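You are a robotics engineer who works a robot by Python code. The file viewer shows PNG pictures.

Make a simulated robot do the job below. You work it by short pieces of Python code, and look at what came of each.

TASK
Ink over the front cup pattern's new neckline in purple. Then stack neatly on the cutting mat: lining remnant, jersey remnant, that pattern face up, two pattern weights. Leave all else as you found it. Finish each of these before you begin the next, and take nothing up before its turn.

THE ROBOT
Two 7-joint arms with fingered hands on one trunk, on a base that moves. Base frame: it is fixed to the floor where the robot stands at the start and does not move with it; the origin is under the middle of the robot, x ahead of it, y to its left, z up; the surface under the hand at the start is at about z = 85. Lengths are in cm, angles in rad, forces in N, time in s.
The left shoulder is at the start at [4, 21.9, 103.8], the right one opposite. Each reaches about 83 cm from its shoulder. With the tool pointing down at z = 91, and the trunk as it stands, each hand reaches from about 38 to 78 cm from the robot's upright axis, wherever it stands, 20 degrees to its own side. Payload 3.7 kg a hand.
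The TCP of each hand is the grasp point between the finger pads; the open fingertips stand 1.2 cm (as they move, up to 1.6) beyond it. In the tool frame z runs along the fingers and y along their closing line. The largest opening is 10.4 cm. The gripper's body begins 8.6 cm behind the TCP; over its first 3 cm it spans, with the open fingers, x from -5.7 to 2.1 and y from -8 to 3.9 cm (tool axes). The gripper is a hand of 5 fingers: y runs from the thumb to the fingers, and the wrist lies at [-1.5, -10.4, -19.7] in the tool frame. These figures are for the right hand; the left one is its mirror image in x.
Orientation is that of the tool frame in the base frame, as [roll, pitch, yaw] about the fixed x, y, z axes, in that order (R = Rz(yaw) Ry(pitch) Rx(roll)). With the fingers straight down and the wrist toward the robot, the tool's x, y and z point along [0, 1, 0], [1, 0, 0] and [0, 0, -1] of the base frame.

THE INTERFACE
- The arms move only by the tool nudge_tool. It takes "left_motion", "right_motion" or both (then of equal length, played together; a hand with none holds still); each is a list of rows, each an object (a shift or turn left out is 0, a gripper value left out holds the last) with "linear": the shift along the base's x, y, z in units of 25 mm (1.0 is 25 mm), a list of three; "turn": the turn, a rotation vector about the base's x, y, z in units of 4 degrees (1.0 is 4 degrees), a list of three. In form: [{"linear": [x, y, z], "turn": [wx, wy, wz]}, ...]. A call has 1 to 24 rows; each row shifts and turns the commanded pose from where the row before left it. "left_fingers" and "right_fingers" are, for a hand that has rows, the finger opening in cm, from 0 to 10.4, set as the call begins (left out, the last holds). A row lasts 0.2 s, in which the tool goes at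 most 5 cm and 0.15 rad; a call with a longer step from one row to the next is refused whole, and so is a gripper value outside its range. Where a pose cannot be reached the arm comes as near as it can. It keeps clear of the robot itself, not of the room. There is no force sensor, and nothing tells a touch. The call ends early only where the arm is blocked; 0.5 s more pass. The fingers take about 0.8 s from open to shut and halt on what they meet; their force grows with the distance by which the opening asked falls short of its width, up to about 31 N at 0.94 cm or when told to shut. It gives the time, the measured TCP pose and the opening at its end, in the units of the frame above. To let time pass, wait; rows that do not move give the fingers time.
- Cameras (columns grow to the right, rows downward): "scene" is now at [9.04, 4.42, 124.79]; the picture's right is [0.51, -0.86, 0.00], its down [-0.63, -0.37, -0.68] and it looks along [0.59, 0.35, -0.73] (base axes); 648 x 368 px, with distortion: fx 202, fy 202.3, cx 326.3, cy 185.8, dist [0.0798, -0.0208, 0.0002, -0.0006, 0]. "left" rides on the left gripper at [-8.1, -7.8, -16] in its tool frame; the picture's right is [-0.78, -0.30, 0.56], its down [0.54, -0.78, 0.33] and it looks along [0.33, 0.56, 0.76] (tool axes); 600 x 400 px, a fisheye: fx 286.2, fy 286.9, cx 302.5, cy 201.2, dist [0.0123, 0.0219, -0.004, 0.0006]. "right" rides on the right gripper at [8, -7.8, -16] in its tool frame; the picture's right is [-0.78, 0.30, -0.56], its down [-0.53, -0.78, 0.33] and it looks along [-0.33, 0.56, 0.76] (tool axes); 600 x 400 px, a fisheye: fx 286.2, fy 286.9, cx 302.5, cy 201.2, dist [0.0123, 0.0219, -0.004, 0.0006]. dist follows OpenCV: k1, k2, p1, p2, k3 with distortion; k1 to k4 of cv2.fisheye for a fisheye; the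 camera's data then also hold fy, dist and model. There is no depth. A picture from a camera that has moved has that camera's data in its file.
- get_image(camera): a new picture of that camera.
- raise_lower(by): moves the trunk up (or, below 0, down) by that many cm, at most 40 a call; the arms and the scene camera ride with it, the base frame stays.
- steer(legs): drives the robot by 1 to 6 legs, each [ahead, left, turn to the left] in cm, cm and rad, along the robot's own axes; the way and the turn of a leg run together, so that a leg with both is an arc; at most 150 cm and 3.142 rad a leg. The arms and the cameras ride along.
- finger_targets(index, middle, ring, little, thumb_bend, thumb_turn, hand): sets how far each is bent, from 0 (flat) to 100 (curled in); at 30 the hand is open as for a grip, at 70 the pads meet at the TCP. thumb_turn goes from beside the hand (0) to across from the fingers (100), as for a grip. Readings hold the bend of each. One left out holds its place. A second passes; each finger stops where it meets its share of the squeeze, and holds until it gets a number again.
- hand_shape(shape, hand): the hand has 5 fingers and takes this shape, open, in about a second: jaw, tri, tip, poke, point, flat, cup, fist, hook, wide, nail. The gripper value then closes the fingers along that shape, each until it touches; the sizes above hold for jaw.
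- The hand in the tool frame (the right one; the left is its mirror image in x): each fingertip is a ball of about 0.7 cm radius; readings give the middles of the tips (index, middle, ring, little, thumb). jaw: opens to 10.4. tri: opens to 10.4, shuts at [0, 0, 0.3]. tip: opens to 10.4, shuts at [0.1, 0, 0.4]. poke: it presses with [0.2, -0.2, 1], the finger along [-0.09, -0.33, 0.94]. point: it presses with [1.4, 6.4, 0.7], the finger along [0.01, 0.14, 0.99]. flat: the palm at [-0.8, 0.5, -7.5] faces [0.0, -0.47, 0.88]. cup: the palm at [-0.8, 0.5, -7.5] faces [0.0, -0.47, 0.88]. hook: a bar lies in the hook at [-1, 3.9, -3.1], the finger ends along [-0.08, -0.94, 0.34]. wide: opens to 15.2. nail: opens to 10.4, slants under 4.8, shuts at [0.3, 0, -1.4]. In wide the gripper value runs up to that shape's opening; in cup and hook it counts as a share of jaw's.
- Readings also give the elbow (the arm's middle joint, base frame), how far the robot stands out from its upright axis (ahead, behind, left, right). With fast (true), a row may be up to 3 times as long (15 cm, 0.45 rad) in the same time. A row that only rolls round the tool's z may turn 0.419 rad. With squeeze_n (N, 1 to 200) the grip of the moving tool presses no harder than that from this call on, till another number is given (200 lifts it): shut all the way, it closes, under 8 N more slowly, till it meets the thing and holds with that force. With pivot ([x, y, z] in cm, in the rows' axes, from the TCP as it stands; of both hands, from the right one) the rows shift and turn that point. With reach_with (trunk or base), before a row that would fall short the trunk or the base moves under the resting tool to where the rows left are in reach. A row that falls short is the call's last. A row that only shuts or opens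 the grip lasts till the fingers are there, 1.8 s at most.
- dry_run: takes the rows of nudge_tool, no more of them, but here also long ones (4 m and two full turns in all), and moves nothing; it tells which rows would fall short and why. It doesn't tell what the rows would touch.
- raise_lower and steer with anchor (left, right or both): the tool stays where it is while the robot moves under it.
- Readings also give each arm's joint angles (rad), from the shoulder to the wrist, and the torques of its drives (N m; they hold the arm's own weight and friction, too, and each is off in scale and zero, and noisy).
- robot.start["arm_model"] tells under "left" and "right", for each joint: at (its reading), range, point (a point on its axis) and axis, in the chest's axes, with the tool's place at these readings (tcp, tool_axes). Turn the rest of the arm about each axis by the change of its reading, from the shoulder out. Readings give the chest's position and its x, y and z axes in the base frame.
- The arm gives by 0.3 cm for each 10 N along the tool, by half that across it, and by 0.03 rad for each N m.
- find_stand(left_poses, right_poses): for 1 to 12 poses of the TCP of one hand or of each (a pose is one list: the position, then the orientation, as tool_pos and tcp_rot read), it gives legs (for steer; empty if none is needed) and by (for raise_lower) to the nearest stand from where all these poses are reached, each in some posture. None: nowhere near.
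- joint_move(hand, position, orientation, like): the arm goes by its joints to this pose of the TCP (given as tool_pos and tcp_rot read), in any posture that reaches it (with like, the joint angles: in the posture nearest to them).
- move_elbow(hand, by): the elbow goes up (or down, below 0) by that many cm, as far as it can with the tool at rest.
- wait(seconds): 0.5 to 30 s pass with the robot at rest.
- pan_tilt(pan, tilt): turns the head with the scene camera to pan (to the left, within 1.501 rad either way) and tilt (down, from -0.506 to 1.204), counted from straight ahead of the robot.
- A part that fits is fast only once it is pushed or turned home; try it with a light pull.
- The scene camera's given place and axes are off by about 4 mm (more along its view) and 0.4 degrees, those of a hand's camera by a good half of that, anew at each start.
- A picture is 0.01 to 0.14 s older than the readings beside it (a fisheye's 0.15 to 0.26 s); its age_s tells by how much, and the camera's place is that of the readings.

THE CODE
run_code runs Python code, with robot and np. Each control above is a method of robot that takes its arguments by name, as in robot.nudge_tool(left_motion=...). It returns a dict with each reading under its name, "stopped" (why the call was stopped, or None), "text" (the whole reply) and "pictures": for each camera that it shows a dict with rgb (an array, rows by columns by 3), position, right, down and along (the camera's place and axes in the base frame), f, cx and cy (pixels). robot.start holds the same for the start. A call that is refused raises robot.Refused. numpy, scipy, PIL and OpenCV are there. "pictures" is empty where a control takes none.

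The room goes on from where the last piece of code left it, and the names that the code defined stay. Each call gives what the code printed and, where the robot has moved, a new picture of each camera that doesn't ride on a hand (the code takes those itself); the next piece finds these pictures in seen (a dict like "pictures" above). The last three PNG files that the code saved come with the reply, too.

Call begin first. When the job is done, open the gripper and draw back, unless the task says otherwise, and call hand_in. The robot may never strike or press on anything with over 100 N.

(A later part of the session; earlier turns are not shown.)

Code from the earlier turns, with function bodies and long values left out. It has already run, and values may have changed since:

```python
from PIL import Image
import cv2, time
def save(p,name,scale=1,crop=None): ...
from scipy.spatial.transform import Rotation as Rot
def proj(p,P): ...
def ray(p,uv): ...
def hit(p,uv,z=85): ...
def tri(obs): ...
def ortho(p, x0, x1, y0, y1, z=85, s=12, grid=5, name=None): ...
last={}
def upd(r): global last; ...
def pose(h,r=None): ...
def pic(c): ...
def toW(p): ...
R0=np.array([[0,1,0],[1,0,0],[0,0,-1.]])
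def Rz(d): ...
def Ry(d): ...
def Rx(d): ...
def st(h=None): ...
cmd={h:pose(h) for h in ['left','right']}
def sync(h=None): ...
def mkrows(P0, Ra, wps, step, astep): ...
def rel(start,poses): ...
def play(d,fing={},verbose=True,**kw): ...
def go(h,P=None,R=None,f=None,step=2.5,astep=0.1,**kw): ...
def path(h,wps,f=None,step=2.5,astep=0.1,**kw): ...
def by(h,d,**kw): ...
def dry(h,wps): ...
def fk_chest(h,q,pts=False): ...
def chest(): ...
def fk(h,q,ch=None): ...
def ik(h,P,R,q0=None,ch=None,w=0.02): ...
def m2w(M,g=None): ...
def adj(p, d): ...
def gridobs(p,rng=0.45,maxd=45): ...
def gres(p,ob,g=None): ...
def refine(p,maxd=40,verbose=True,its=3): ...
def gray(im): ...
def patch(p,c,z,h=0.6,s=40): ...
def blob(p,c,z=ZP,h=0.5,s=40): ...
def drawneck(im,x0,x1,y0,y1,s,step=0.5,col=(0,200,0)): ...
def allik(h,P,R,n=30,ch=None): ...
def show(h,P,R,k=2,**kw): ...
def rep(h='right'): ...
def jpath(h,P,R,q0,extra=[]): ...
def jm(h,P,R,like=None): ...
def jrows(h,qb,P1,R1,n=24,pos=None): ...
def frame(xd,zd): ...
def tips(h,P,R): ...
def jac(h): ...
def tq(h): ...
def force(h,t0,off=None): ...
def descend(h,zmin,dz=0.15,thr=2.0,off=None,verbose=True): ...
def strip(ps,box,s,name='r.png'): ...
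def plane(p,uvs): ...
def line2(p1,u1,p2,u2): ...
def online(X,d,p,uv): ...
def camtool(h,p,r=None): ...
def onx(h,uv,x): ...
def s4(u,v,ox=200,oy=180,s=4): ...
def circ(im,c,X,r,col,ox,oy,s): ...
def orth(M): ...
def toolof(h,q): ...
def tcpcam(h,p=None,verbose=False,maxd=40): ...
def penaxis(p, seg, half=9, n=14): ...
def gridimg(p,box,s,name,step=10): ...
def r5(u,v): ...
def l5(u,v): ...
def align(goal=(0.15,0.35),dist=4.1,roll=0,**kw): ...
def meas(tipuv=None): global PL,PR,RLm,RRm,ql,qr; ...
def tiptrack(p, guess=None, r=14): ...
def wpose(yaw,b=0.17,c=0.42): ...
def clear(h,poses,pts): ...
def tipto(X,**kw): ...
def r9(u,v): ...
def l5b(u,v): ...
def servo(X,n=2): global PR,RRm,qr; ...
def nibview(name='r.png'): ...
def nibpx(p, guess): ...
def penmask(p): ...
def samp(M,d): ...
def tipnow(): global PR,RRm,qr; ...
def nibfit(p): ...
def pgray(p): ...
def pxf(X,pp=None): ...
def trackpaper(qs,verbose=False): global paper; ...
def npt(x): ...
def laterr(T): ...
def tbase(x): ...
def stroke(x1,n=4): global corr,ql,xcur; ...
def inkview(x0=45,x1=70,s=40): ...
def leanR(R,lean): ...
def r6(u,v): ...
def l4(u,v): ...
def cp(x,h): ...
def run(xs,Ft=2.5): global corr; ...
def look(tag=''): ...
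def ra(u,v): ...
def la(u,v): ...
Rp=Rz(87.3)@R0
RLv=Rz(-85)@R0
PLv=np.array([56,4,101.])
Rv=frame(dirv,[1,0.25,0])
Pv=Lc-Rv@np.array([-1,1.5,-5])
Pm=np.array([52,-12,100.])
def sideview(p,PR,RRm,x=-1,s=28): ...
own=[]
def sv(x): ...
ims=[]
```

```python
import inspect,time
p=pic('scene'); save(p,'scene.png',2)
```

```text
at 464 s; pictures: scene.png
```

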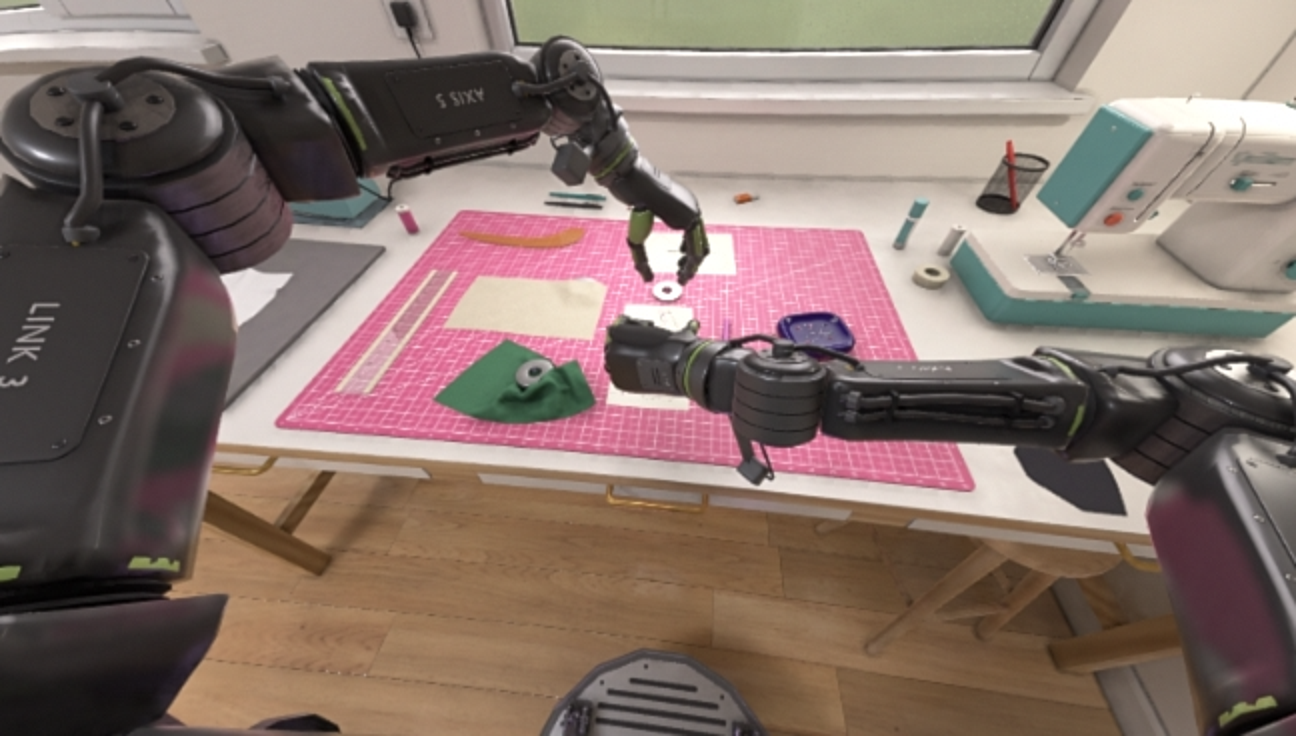

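```python
st()
for lean in [0,-10,-20]:
    show('left',np.array([60.2,-5.6,84.5]),Rz(-92.7)@Ry(lean)@R0)
show('right',np.array([50,-20,100]),cmd['right'][1])
```

```text
left [ 56.14   3.95 100.93] rel [ -0.07  -0.07 -84.9 ] w 2.93 jaw q [1.911, 0.375, -1.913, 1.136, -0.693, 1.084, 2.217] elbow [ 32.63  31.55 121.46]
right [46.98  6.16 97.97] rel [-57.43 -58.27  94.24] w 4.11 fingers q [1.407, 0.531, -1.576, 2.194, 0.332, -0.857, -0.281] elbow [ 32.17 -36.37 107.57]
   margin 0.28 [ 1.44 -0.12 -1.59  0.33 -0.98  1.23  1.83] elbow [ 35.24  15.74 108.02] wrist [ 62.19   4.77 104.22]
   margin 0.27 [ 1.46 -0.13 -1.69  0.33  2.27 -1.21 -1.33] elbow [ 35.27  15.69 108.34] wrist [ 62.2    4.76 104.22]
   margin 0.38 [ 1.39 -0.03 -1.55  0.42 -0.85  1.17  1.74] elbow [ 35.46  18.87 106.7 ] wrist [ 62.35   8.03 102.1 ]
   margin 0.38 [ 1.4  -0.03 -1.58  0.42  2.33 -1.17 -1.41] elbow [ 35.49  18.85 106.86] wrist [ 62.35   8.02 102.11]
   margin 0.38 [ 1.41  0.01 -1.84  0.41 -0.33  1.14  1.53] elbow [ 35.52  20.03 106.58] wrist [62.48 10.88 99.45]
   margin 0.38 [ 1.39  0.01 -1.72  0.41 -0.46  1.15  1.56] elbow [ 35.43  20.14 106.09] wrist [62.48 10.88 99.45]
   margin 0.35 [ 1.03  1.34 -1.06  2.16  1.65 -0.42 -1.7 ] elbow [ 12.67 -52.65 108.24] wrist [ 34.6  -33.18 109.47]
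   margin 0.35 [ 0.46  1.09 -0.32  2.16  1.49 -0.76 -1.7 ] elbow [ 12.84 -49.97  99.19] wrist [ 34.6  -33.18 109.47]
at 464 s; pictures: none, as the robot has not moved
```

```python
go('right',[48,-2,98],None)
go('right',[50,-22,101],None)
upd(robot.hand_shape(shape='nail',hand='left'))
Rp=Rz(-92.7)@R0
go('left',[60.2,-5.6,92],Rp,f=2.0)
PL,RLm,ql=tcpcam('left',verbose=True); print(PL, np.degrees(Rot.from_matrix(RLm@Rp.T).as_rotvec())); rep('left'); print(tips('left',PL,RLm)); st()
save(ql,'l.png',2)
ortho(ql,47,69,-12,0,z=85.68,s=45,grid=2,name='o1.png');
```

```text
right at [48.02 -2.05 98.02] err [ 0.02 -0.05  0.02] aerr [ 0.02 -0.13 -0.04] w 4.11 t 465.4
right at [ 49.94 -21.93 100.97] err [-0.06  0.07 -0.03] aerr [-0.07  0.01 -0.04] w 4.11 t 468.5
left at [60.12 -5.9  91.78] err [-0.08 -0.3  -0.22] aerr [ 0.26 -0.01  0.18] w 2.03 t 471.7
n 445 res 0.03 dpos [-0.04 -0.3  -0.12] drot [ 0.07 -0.01  0.03]
[60.18 -6.16 91.72] [0.04 0.14 0.19]
w 2.03 bend [72.0, 93.0, 95.0, 96.0, 50.0, 100.0] tips [[-0.32, 1.72, -1.4], [0.89, -0.32, -4.78], [2.46, -0.71, -5.5], [3.56, -0.85, -6.27], [-0.19, -1.87, -1.52]] tq [19.78, 0.01, 3.02, -0.81, 0.66, -0.39, -0.06]
[[59.79 -7.86 93.12]
 [61.09 -5.88 96.49]
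 [62.68 -5.56 97.21]
 [63.79 -5.47 97.98]
 [60.07 -4.28 93.24]]
left [60.12 -5.9  91.78] rel [  0.21   0.2  -92.52] w 2.03 nail q [1.625, -0.091, -1.857, 0.435, -0.677, 1.239, 1.908] elbow [ 35.06  17.08 113.26]
right [ 49.94 -21.95 100.94] rel [-57.34 -58.37  94.21] w 4.11 fingers q [1.93, 1.395, -2.019, 2.136, 2.065, -0.286, -2.03] elbow [ 11.07 -53.05 113.72]
at 472 s; pictures: scene, l.png, o1.png
```

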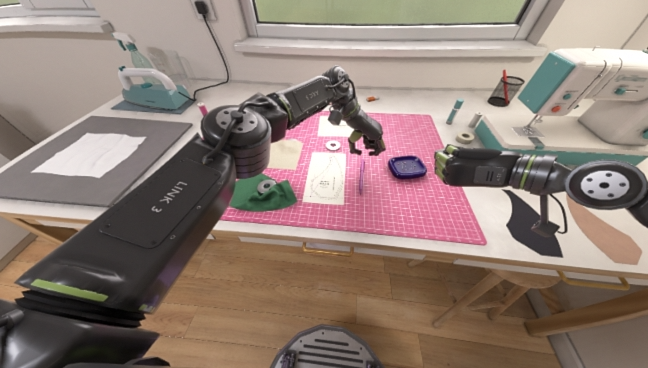

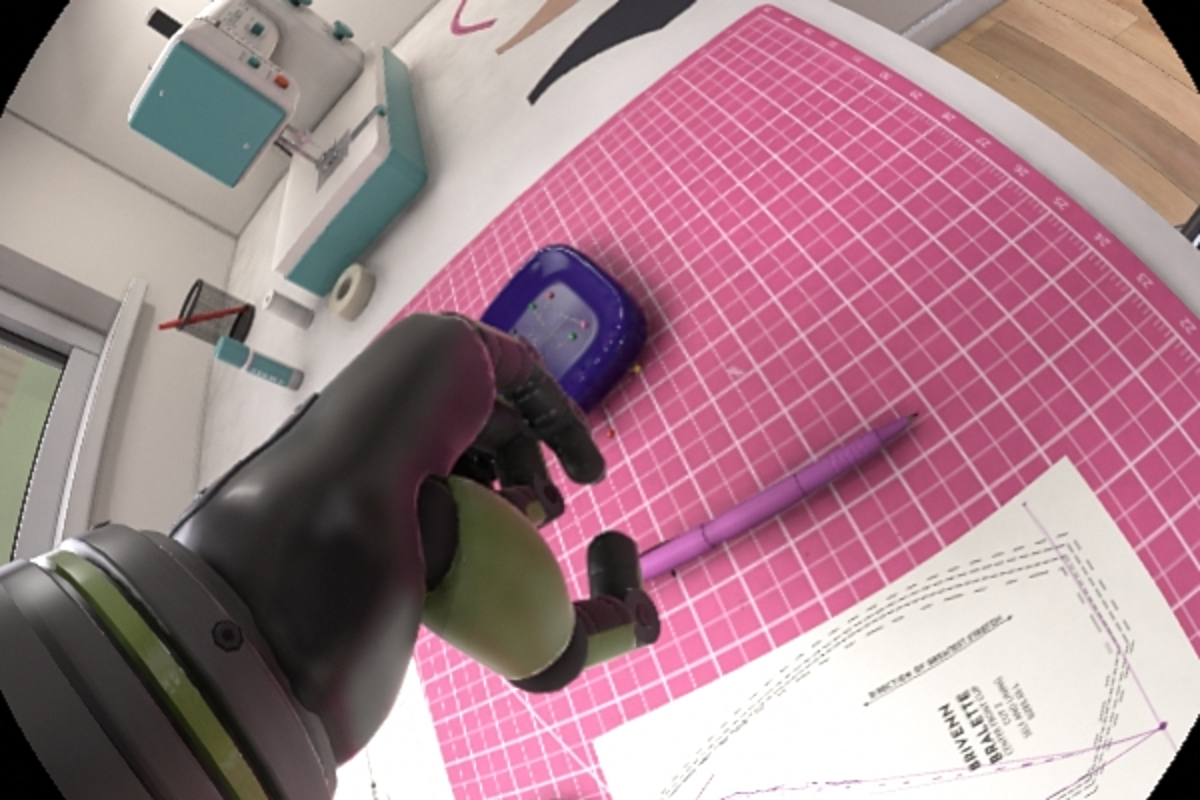

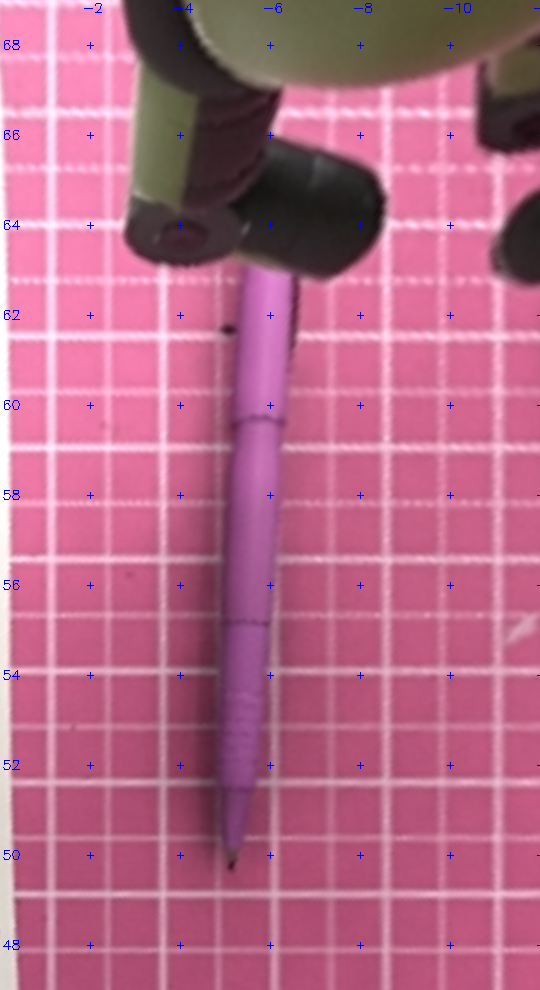

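```python
Rp=Rz(-93.5)@R0
go('left',[60.35,-5.55,86],Rp,step=1.5)
PL,RLm,ql=tcpcam('left',verbose=True); print(PL); T=tips('left',PL,RLm); print(T[[0,4]],T[[0,4]].mean(0)); st('left')
save(ql,'l.png',2)
```

```text
left at [60.44 -5.73 85.91] err [ 0.09 -0.18 -0.09] aerr [ 0.21 -0.01  0.18] w 1.99 t 473.2
n 380 res 0.05 dpos [-0.14 -0.25  0.01] drot [0.15 0.02 0.17]
[60.33 -5.9  85.78]
[[59.91 -7.6  87.18]
 [60.26 -4.03 87.3 ]] [60.08 -5.81 87.24]
left [60.44 -5.73 85.91] rel [  0.17   0.16 -93.32] w 1.99 nail q [1.496, -0.176, -1.852, 0.239, -0.691, 1.253, 1.77] elbow [ 34.92  14.32 109.34]
at 473 s; pictures: scene, l.png
```

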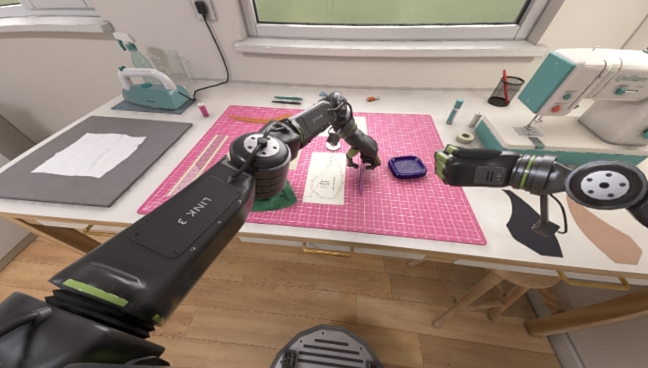

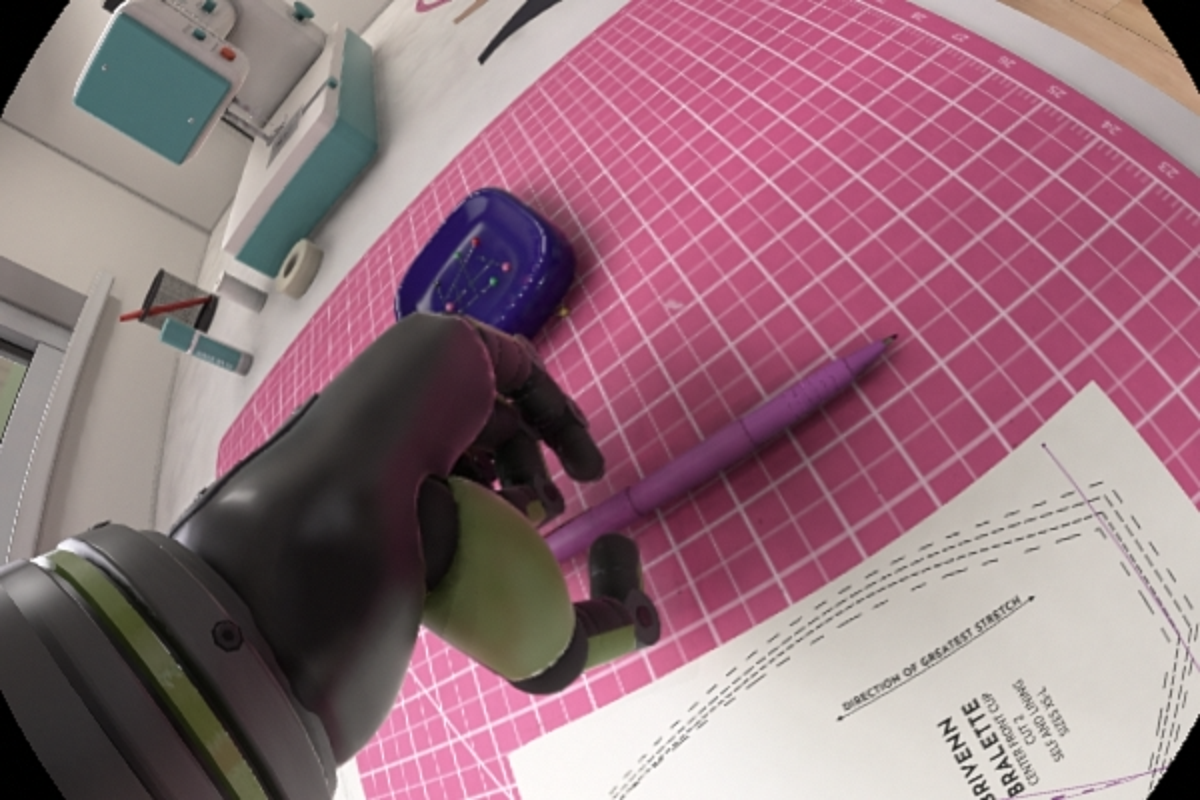

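```python
r=upd(robot.raise_lower(by=-3,anchor='both')); st(); print(r['text'][:300])
c0=cmd['left']; sync('left'); sync('right')
go('left',[60.35,-5.6,85.2],Rp)
PL,RLm,ql=tcpcam('left',verbose=True); print(PL); T=tips('left',PL,RLm); print(T[[0,4]],T[[0,4]].mean(0))
```

```text
left [60.49 -5.56 85.98] rel [  0.17   0.16 -93.32] w 1.99 nail q [1.543, -0.159, -1.829, 0.278, -0.709, 1.274, 1.81] elbow [ 34.85  15.09 108.07]
right [ 49.95 -21.93 101.09] rel [-57.32 -58.46  94.21] w 4.11 fingers q [2.016, 1.393, -2.019, 2.136, 2.044, -0.346, -1.948] elbow [ 11.23 -52.62 112.23]
t: 475.4
left_tool_pos: [58.54, 16.22, 85.98]
left_tcp_rot: [-3.138, 0.0, 0.304]
left_grip_width: 1.99
left_shape: nail
left_bend: [72.0, 93.0, 95.0, 96.0, 50.0, 100.0]
left_fingertips: [[-0.32, 1.72, -1.4], [0.89, -0.32, -4.78], [2.46, -0.71, -5.5], [3.56, -0.85, -6.27], [-0.19, -1.87, -1.52]]
left
left at [60.19 -5.71 85.13] err [-0.16 -0.11 -0.07] aerr [-0.21 -0.04  0.06] w 1.99 t 476.3
n 357 res 0.04 dpos [-0.06 -0.04 -0.06] drot [ 0.06 -0.21 -0.01]
[60.29 -5.9  84.99]
[[59.87 -7.59 86.4 ]
 [60.21 -4.01 86.5 ]] [60.04 -5.8  86.45]
at 476 s; pictures: scene
```

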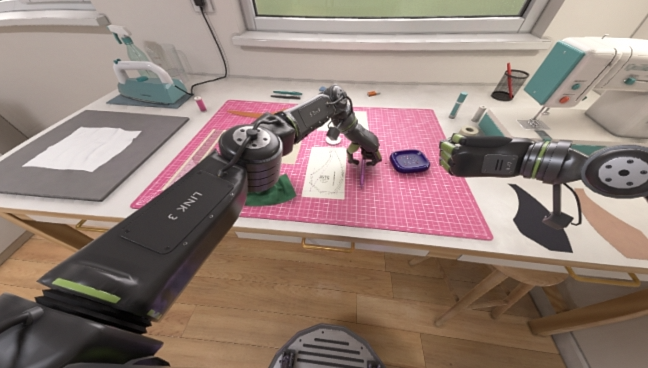

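```python
descend('left',84.55,dz=0.12,thr=2.0)
PL,RLm,ql=tcpcam('left'); print(PL); T=tips('left',PL,RLm); print(T[[0,4]],T[[0,4]].mean(0)); rep('left')
```

```text
cmd z 84.96 read 84.95 F [-0.1  -0.26 -0.08]
cmd z 84.84 read 84.85 F [ 0.21  0.08 -0.07]
cmd z 84.72 read 84.61 F [ 0.2  -0.61 -1.29]
cmd z 84.60 read 84.59 F [ 0.9  -0.85  1.09]
cmd z 84.55 read 84.58 F [ 1.05 -1.02  1.24]
[60.3  -5.95 84.45]
[[59.88 -7.64 85.85]
 [60.22 -4.06 85.96]] [60.05 -5.85 85.91]
w 2.0 bend [72.0, 93.0, 95.0, 96.0, 50.0, 100.0] tips [[-0.32, 1.72, -1.4], [0.89, -0.32, -4.78], [2.46, -0.71, -5.5], [3.56, -0.85, -6.27], [-0.19, -1.87, -1.52]] tq [17.99, -0.82, 1.95, -0.69, 0.44, -0.02, -0.06]
at 480 s; pictures: scene
```

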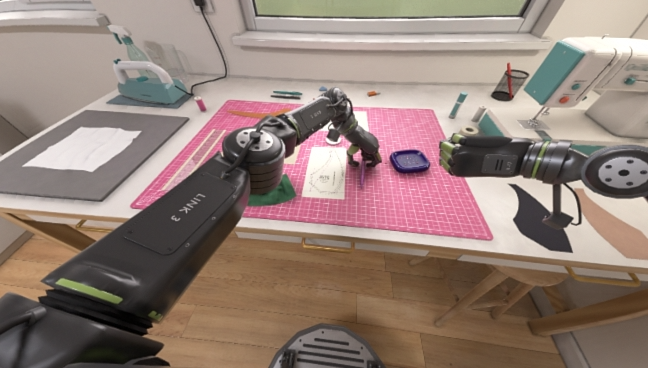

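```python
by('left',[0,0,-0.05],verbose=False)
by('left',[0,0,0],f=0,squeeze_n=6); rep('left')
p1=pic('left')
if 0.2<last['left_grip_width']<1.0:
    by('left',[0,0,1.6],step=0.8); rep('left')
p2=pic('left'); strip([p1,p2],(230,130,500,330),3)
```

```text
left at [60.15 -5.88 84.57] err [-0.2  -0.28  0.07] aerr [-0.26  0.07  0.01] w 1.2 t 480.9
w 1.2 bend [74.0, 93.0, 95.0, 96.0, 50.0, 100.0] tips [[-0.34, 1.15, -1.41], [0.89, -0.32, -4.78], [2.46, -0.71, -5.5], [3.56, -0.85, -6.27], [-0.24, -1.48, -1.49]] tq [17.3, -0.72, 1.58, -1.03, 0.08, -0.04, -0.13]
at 481 s; pictures: scene, r.png
```

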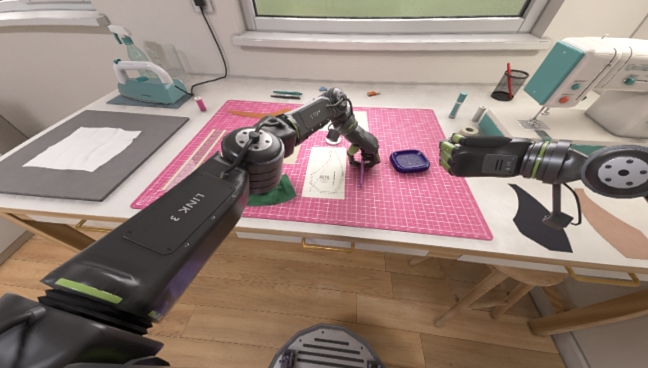

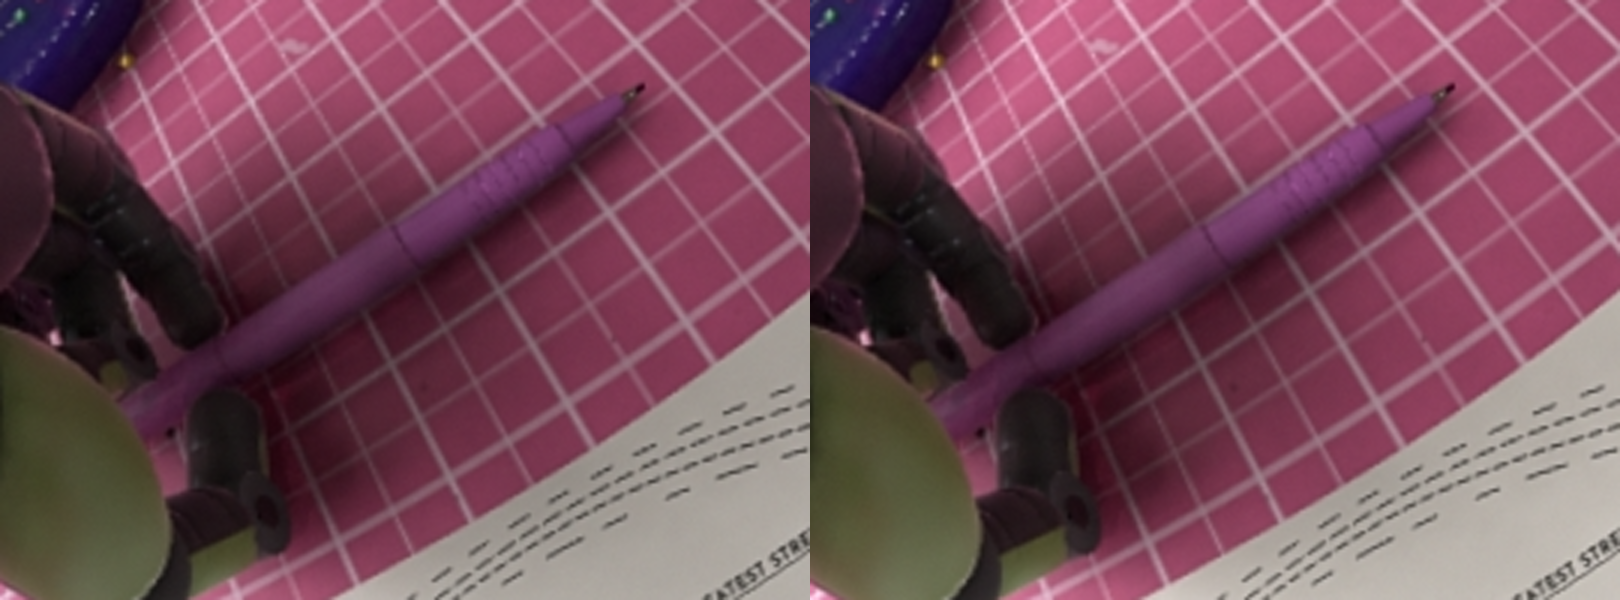

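```python
upd(robot.wait(seconds=0.8)); rep('left'); p2=pic('left'); strip([p1,p2],(230,130,500,330),3)
```

```text
w 0.88 bend [75.0, 98.0, 100.0, 100.0, 50.0, 100.0] tips [[-0.4, 1.08, -1.52], [0.9, -0.36, -5.52], [2.47, -0.69, -6.34], [3.56, -0.76, -6.79], [-0.33, -1.19, -1.59]] tq [17.88, -0.67, 1.86, -1.05, 0.21, -0.18, -0.12]
at 482 s; pictures: scene, r.png
```

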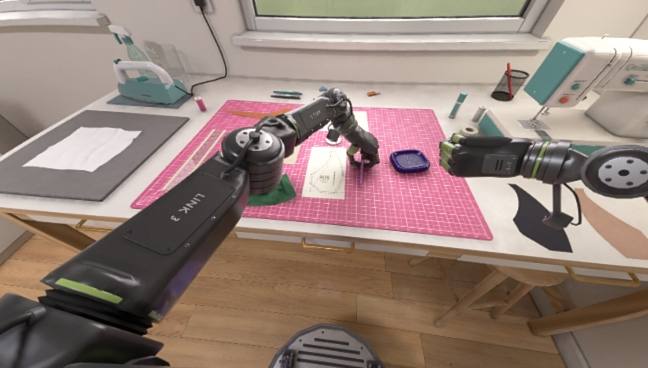

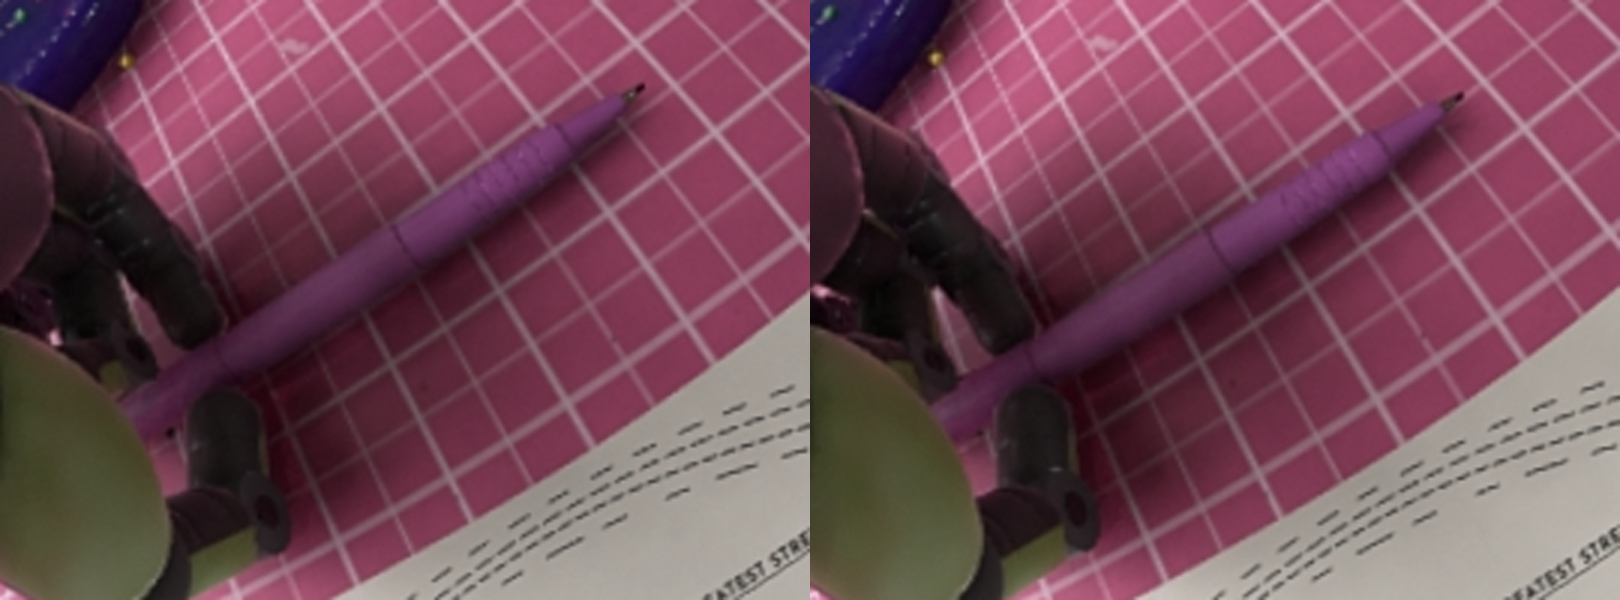

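```python
upd(robot.wait(seconds=0.5)); rep('left'); p1=pic('left')
by('left',[0,0,1.6],step=0.8); rep('left'); p2=pic('left'); upd(robot.wait(seconds=1)); rep('left'); p3=pic('left'); strip([p1,p2,p3],(270,130,470,300),2.6)
```

```text
w 0.85 bend [75.0, 100.0, 100.0, 100.0, 50.0, 100.0] tips [[-0.41, 1.05, -1.42], [0.91, -0.15, -5.77], [2.42, -0.63, -6.31], [3.59, -0.58, -7.06], [-0.33, -1.19, -1.59]] tq [17.67, -0.41, 1.74, -0.53, 0.18, -0.09, -0.1]
left at [60.25 -5.75 86.05] err [-0.1  -0.15 -0.05] aerr [-0.21  0.01  0.06] w 0.75 t 483.2
w 0.75 bend [75.0, 100.0, 100.0, 100.0, 50.0, 100.0] tips [[-0.41, 1.05, -1.42], [0.9, -0.17, -5.96], [2.51, -0.47, -6.5], [3.69, -0.53, -7.09], [-0.33, -1.19, -1.59]] tq [19.45, -0.35, 2.79, -0.68, 0.7, -0.2, -0.03]
w 0.75 bend [75.0, 100.0, 100.0, 100.0, 50.0, 100.0] tips [[-0.41, 1.05, -1.42], [0.9, -0.17, -5.96], [2.51, -0.47, -6.5], [3.69, -0.53, -7.09], [-0.33, -1.19, -1.59]] tq [19.44, -0.93, 2.33, -0.52, 0.68, -0.28, -0.04]
at 484 s; pictures: scene, r.png
```

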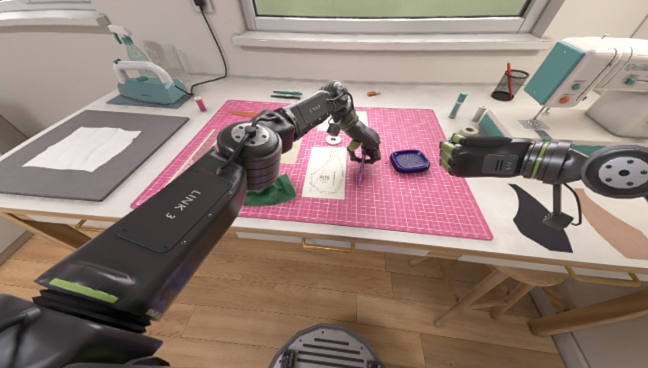

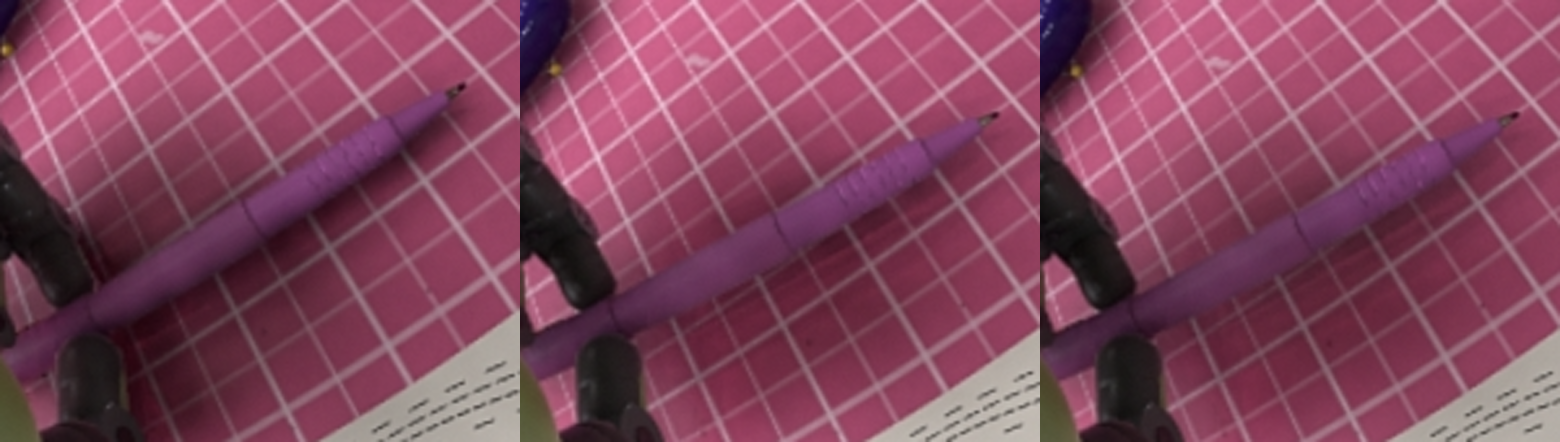

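```python
by('left',[0,0,1.6],step=0.8); rep('left'); p4=pic('left'); upd(robot.wait(seconds=1)); p5=pic('left'); strip([p3,p4,p5],(270,130,470,300),2.6)
```

```text
left at [60.28 -5.87 87.73] err [-0.07 -0.27  0.03] aerr [-0.33 -0.15  0.18] w 0.75 t 485.0
w 0.75 bend [75.0, 100.0, 100.0, 100.0, 50.0, 100.0] tips [[-0.41, 1.05, -1.42], [0.9, -0.17, -5.96], [2.51, -0.47, -6.5], [3.69, -0.53, -7.09], [-0.33, -1.19, -1.59]] tq [19.05, -0.91, 3.26, -0.89, 0.76, -0.2, -0.06]
at 486 s; pictures: scene, r.png
```

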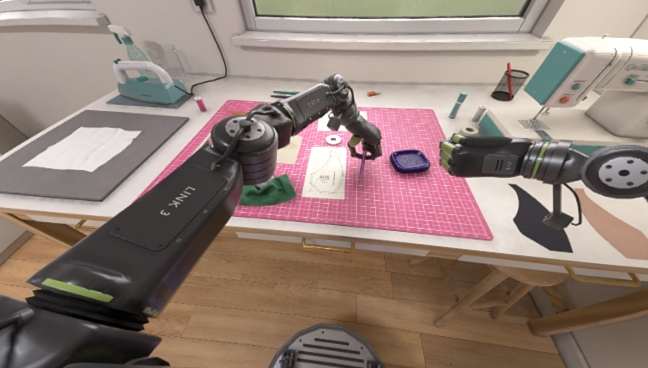

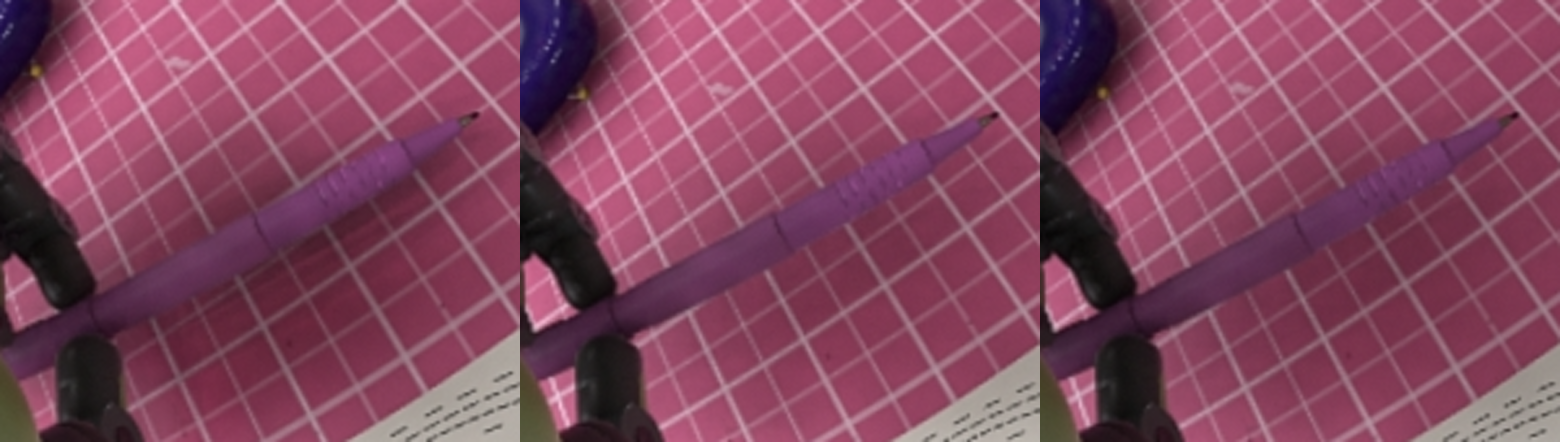

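```python
RLh=Rz(-90)@Ry(-62)@R0; RRh=Rz(90)@Ry(-68)@R0
print(np.degrees(Rot.from_matrix(RRh@cmd['right'][1].T).as_rotvec()))
show('left',np.array([56,-7.5,95]),RLh); show('right',np.array([51,-5,94.5]),RRh); show('right',np.array([51,-13,97]),RRh)
go('left',[57,-5.5,92],None,step=1.5)
go('left',[56,-7.5,95],RLh,step=1.5,astep=0.07); rep('left')
r=upd(robot.finger_targets(index=45,ring=45,middle=100,little=100,thumb_bend=20,hand='right')); rep('right')
r=upd(robot.finger_targets(index=45,ring=45,hand='right')); rep('right')
pl=pic('left'); pr=pic('right'); strip([pl,pr],(0,0,600,400),1.5); st()
```

```text
[57.27 72.83 26.43]
   margin 0.74 [ 1.25  0.34 -1.45  0.98  0.05  0.99  1.26] elbow [ 33.17  30.35 100.34] wrist [57.5  14.82 95.03]
   margin 0.74 [ 1.25  0.34 -1.44  0.98  0.04  0.99  1.27] elbow [ 33.13  30.33 100.22] wrist [57.5  14.82 95.03]
   margin 0.92 [ 1.02  0.67 -1.2   1.27 -0.04  1.09  1.29] elbow [ 26.73 -40.58  96.5 ] wrist [ 52.5  -27.21  92.2 ]
   margin 0.92 [ 1.1   0.69 -1.34  1.27  0.08  1.09  1.21] elbow [ 27.28 -40.99  98.13] wrist [ 52.5  -27.21  92.2 ]
   margin 0.76 [ 1.07  0.81 -1.2   1.23 -0.    1.25  1.35] elbow [ 24.83 -44.05  98.86] wrist [ 52.5  -35.21  94.7 ]
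   margin 0.76 [ 1.1   0.82 -1.27  1.23  0.05  1.25  1.32] elbow [ 25.   -44.22  99.57] wrist [ 52.5  -35.21  94.7 ]
left at [56.92 -5.58 92.03] err [-0.08 -0.08  0.03] aerr [-0.04 -0.11  0.18] w 0.75 t 487.2
left at [55.79 -7.64 94.96] err [-0.21 -0.14 -0.04] aerr [-0.31  0.   -0.11] w 0.76 t 490.9
w 0.76 bend [75.0, 100.0, 100.0, 100.0, 50.0, 100.0] tips [[-0.37, 0.87, -1.37], [0.9, -0.17, -5.96], [2.49, -0.41, -6.61], [3.69, -0.53, -7.09], [-0.29, -1.34, -1.53]] tq [18.08, -1.29, 5.04, 3.51, 1.03, 0.18, -0.04]
w 8.35 bend [54.0, 100.0, 53.0, 100.0, 26.0, 99.0] tips [[0.49, 2.97, 0.19], [-0.86, -0.72, -5.81], [-2.69, 3.03, 0.03], [-3.64, -1.01, -6.68], [-0.12, -6.83, -0.19]] tq [7.28, -4.6, 8.15, -1.6, 0.15, 0.93, 0.08]
w 9.18 bend [46.0, 100.0, 45.0, 100.0, 20.0, 100.0] tips [[0.71, 3.95, 0.46], [-0.86, -0.72, -5.81], [-2.63, 3.95, 0.01], [-3.64, -1.01, -6.68], [-0.13, -6.69, -0.27]] tq [7.27, -4.48, 8.13, -1.49, 0.15, 0.92, 0.08]
left [55.8  -7.62 94.95] rel [-48.53 -48.31 -80.36] w 0.76 nail q [1.119, 0.305, -1.138, 0.993, -0.311, 0.991, 1.449] elbow [32.06 29.84 96.38]
right [ 49.94 -22.04 100.96] rel [-57.32 -58.39  94.1 ] w 9.18 fingers q [2.039, 1.393, -2.03, 2.135, 2.054, -0.356, -1.948] elbow [ 10.9  -52.93 111.65]
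at 493 s; pictures: scene, r.png
```

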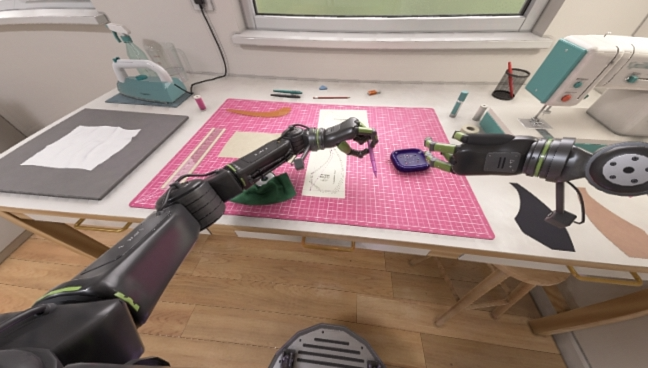

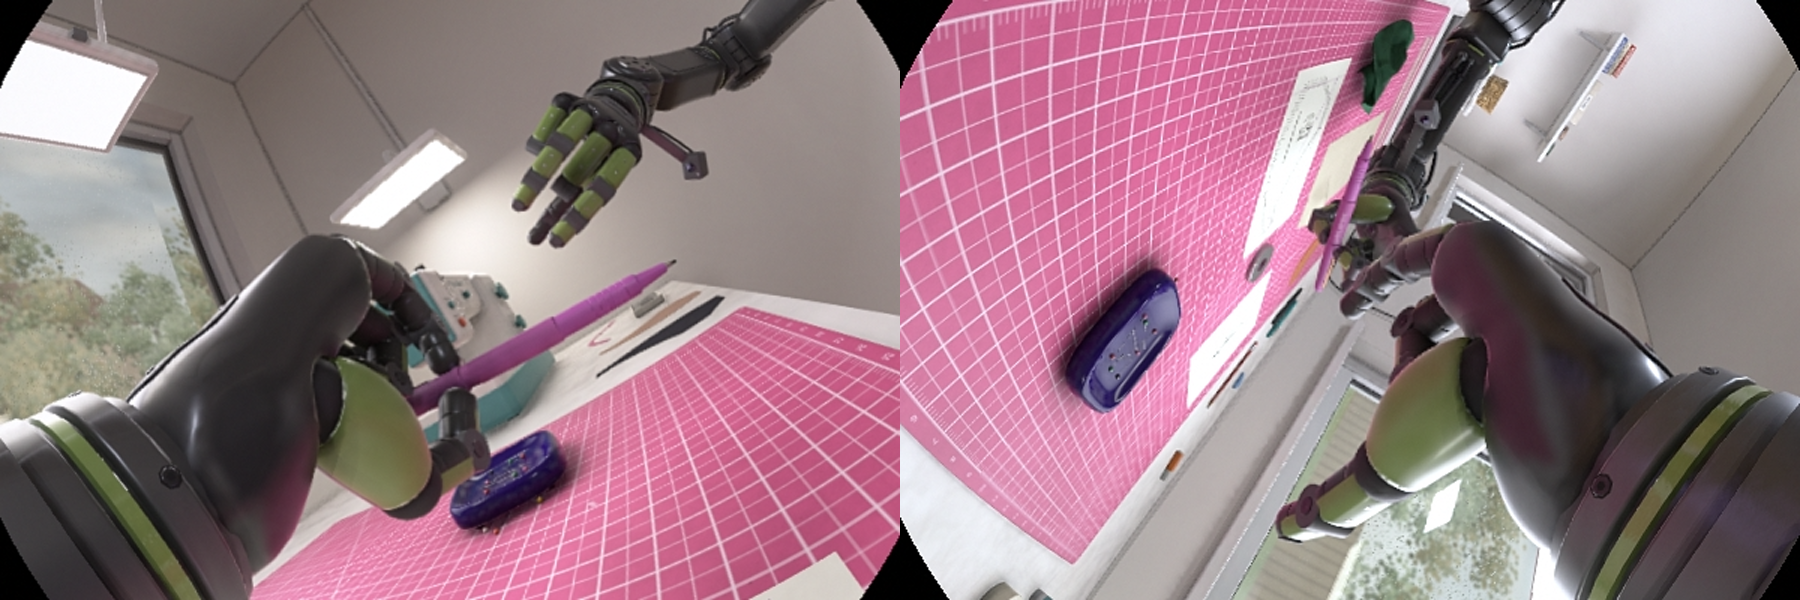

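```python
go('right',[50,-28,106],None)
show('right',np.array([50,-28,104]),RRh)
jm('right',[50,-28,104],RRh,like=[1.2,0.95,-1.2,1.2,0,1.4,1.4])
go('right',[51,-16,97.5],RRh)
PL,RLm,ql=tcpcam('left',verbose=True); PR,RRm,qr=tcpcam('right',verbose=True); print(PL,PR)
save(ql,'l.png',2); save(qr,'r.png',2)
```

```text
right at [ 49.98 -28.12 105.82] err [-0.02 -0.12 -0.18] aerr [-0.08  0.01  0.07] w 9.18 t 494.5
   margin 0.41 [ 1.18  0.98 -1.12  1.    0.01  1.6   1.57] elbow [ 22.28 -47.59 102.45] wrist [ 51.5  -50.21 101.7 ]
   margin 0.41 [ 1.21  0.99 -1.16  1.    0.04  1.6   1.55] elbow [ 22.28 -47.69 102.85] wrist [ 51.5  -50.21 101.7 ]
right [ 49.99 -28.02 103.99] rel [ 52.79 -52.94  78.03] w 9.19 fingers q [1.206, 0.997, -1.176, 1.009, 0.049, 1.593, 1.539] elbow [ 21.94 -47.49 103.48]
t 499.3
right at [ 50.84 -16.05  97.49] err [-0.16 -0.05 -0.01] aerr [ 0.04  0.06 -0.14] w 9.19 t 501.1
n 255 res 0.03 dpos [-0.14  0.04  0.23] drot [-0.03 -0.06  0.13]
n 228 res 0.04 dpos [ 0.23 -0.01 -0.09] drot [-0.19 -0.19  0.05]
[55.92 -7.62 95.17] [ 51.15 -15.94  97.34]
at 501 s; pictures: scene, l.png, r.png
```

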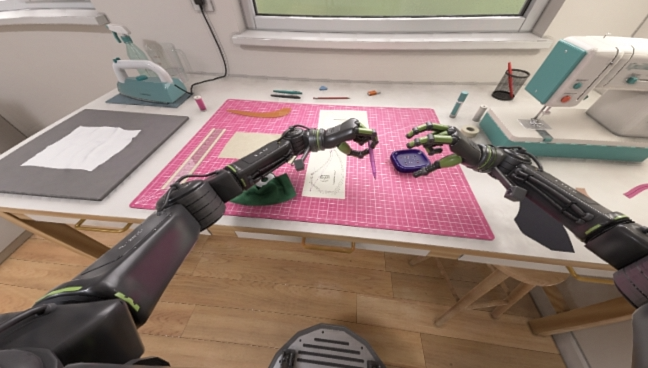

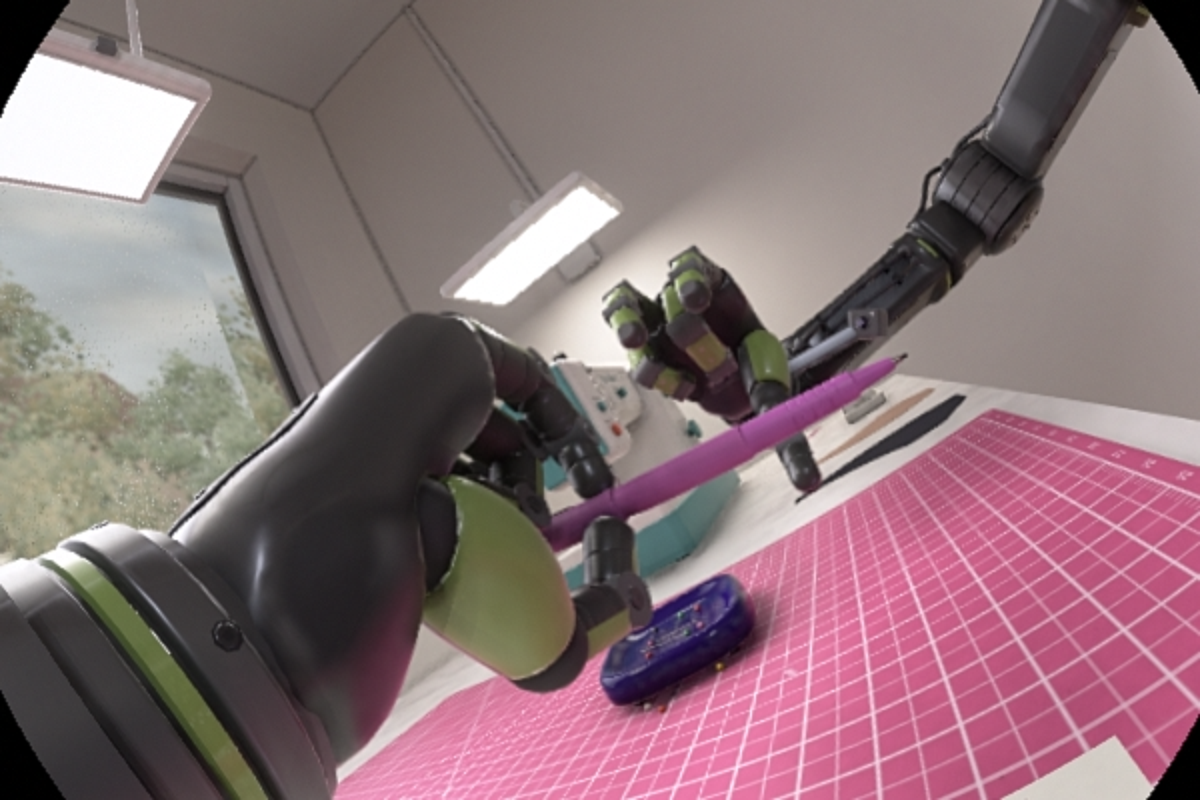

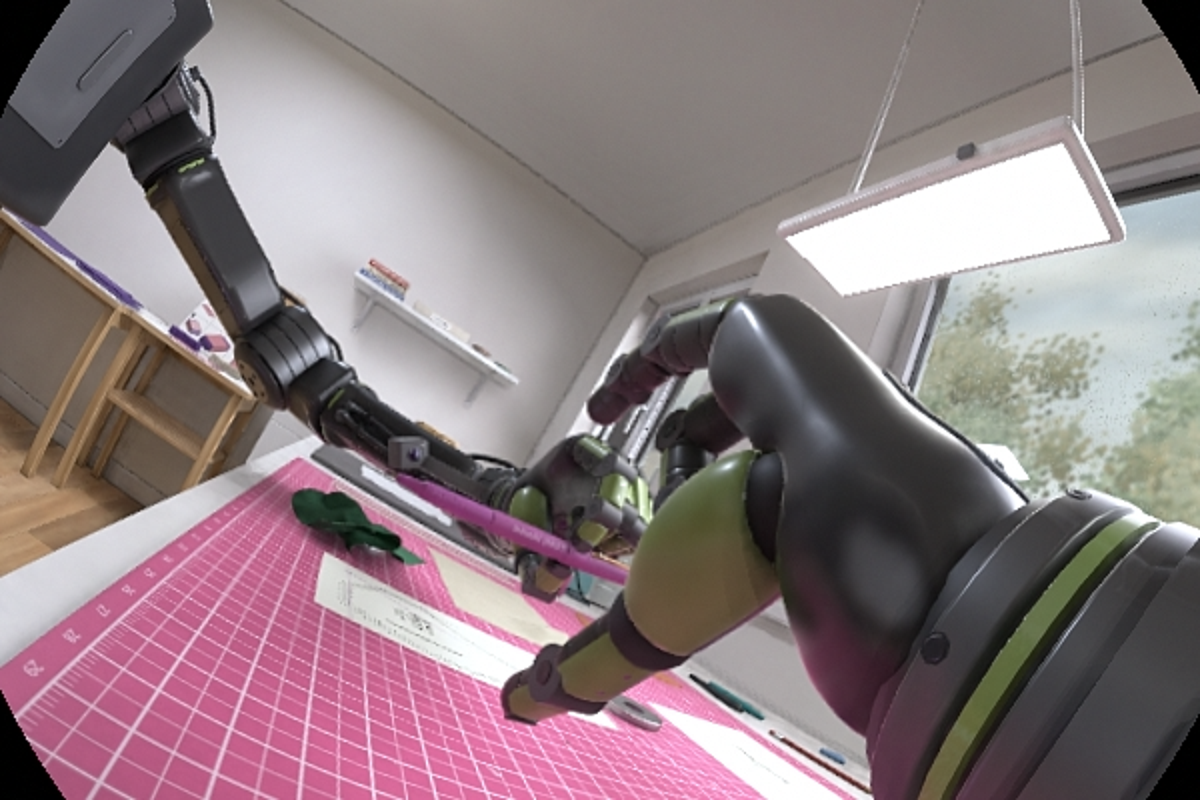

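```python
qs=refine(pic('scene'),verbose=True)
Image.fromarray(gridimg(ql,(265,165,465,285),6,None)).save('l.png')
Image.fromarray(gridimg(qr,(180,215,330,305),8,None)).save('r.png')
Image.fromarray(gridimg(qs,(350,125,400,190),12,None)).save('s.png')
```

```text
few grid pts 0
at 501 s; pictures: l.png, r.png, s.png
```

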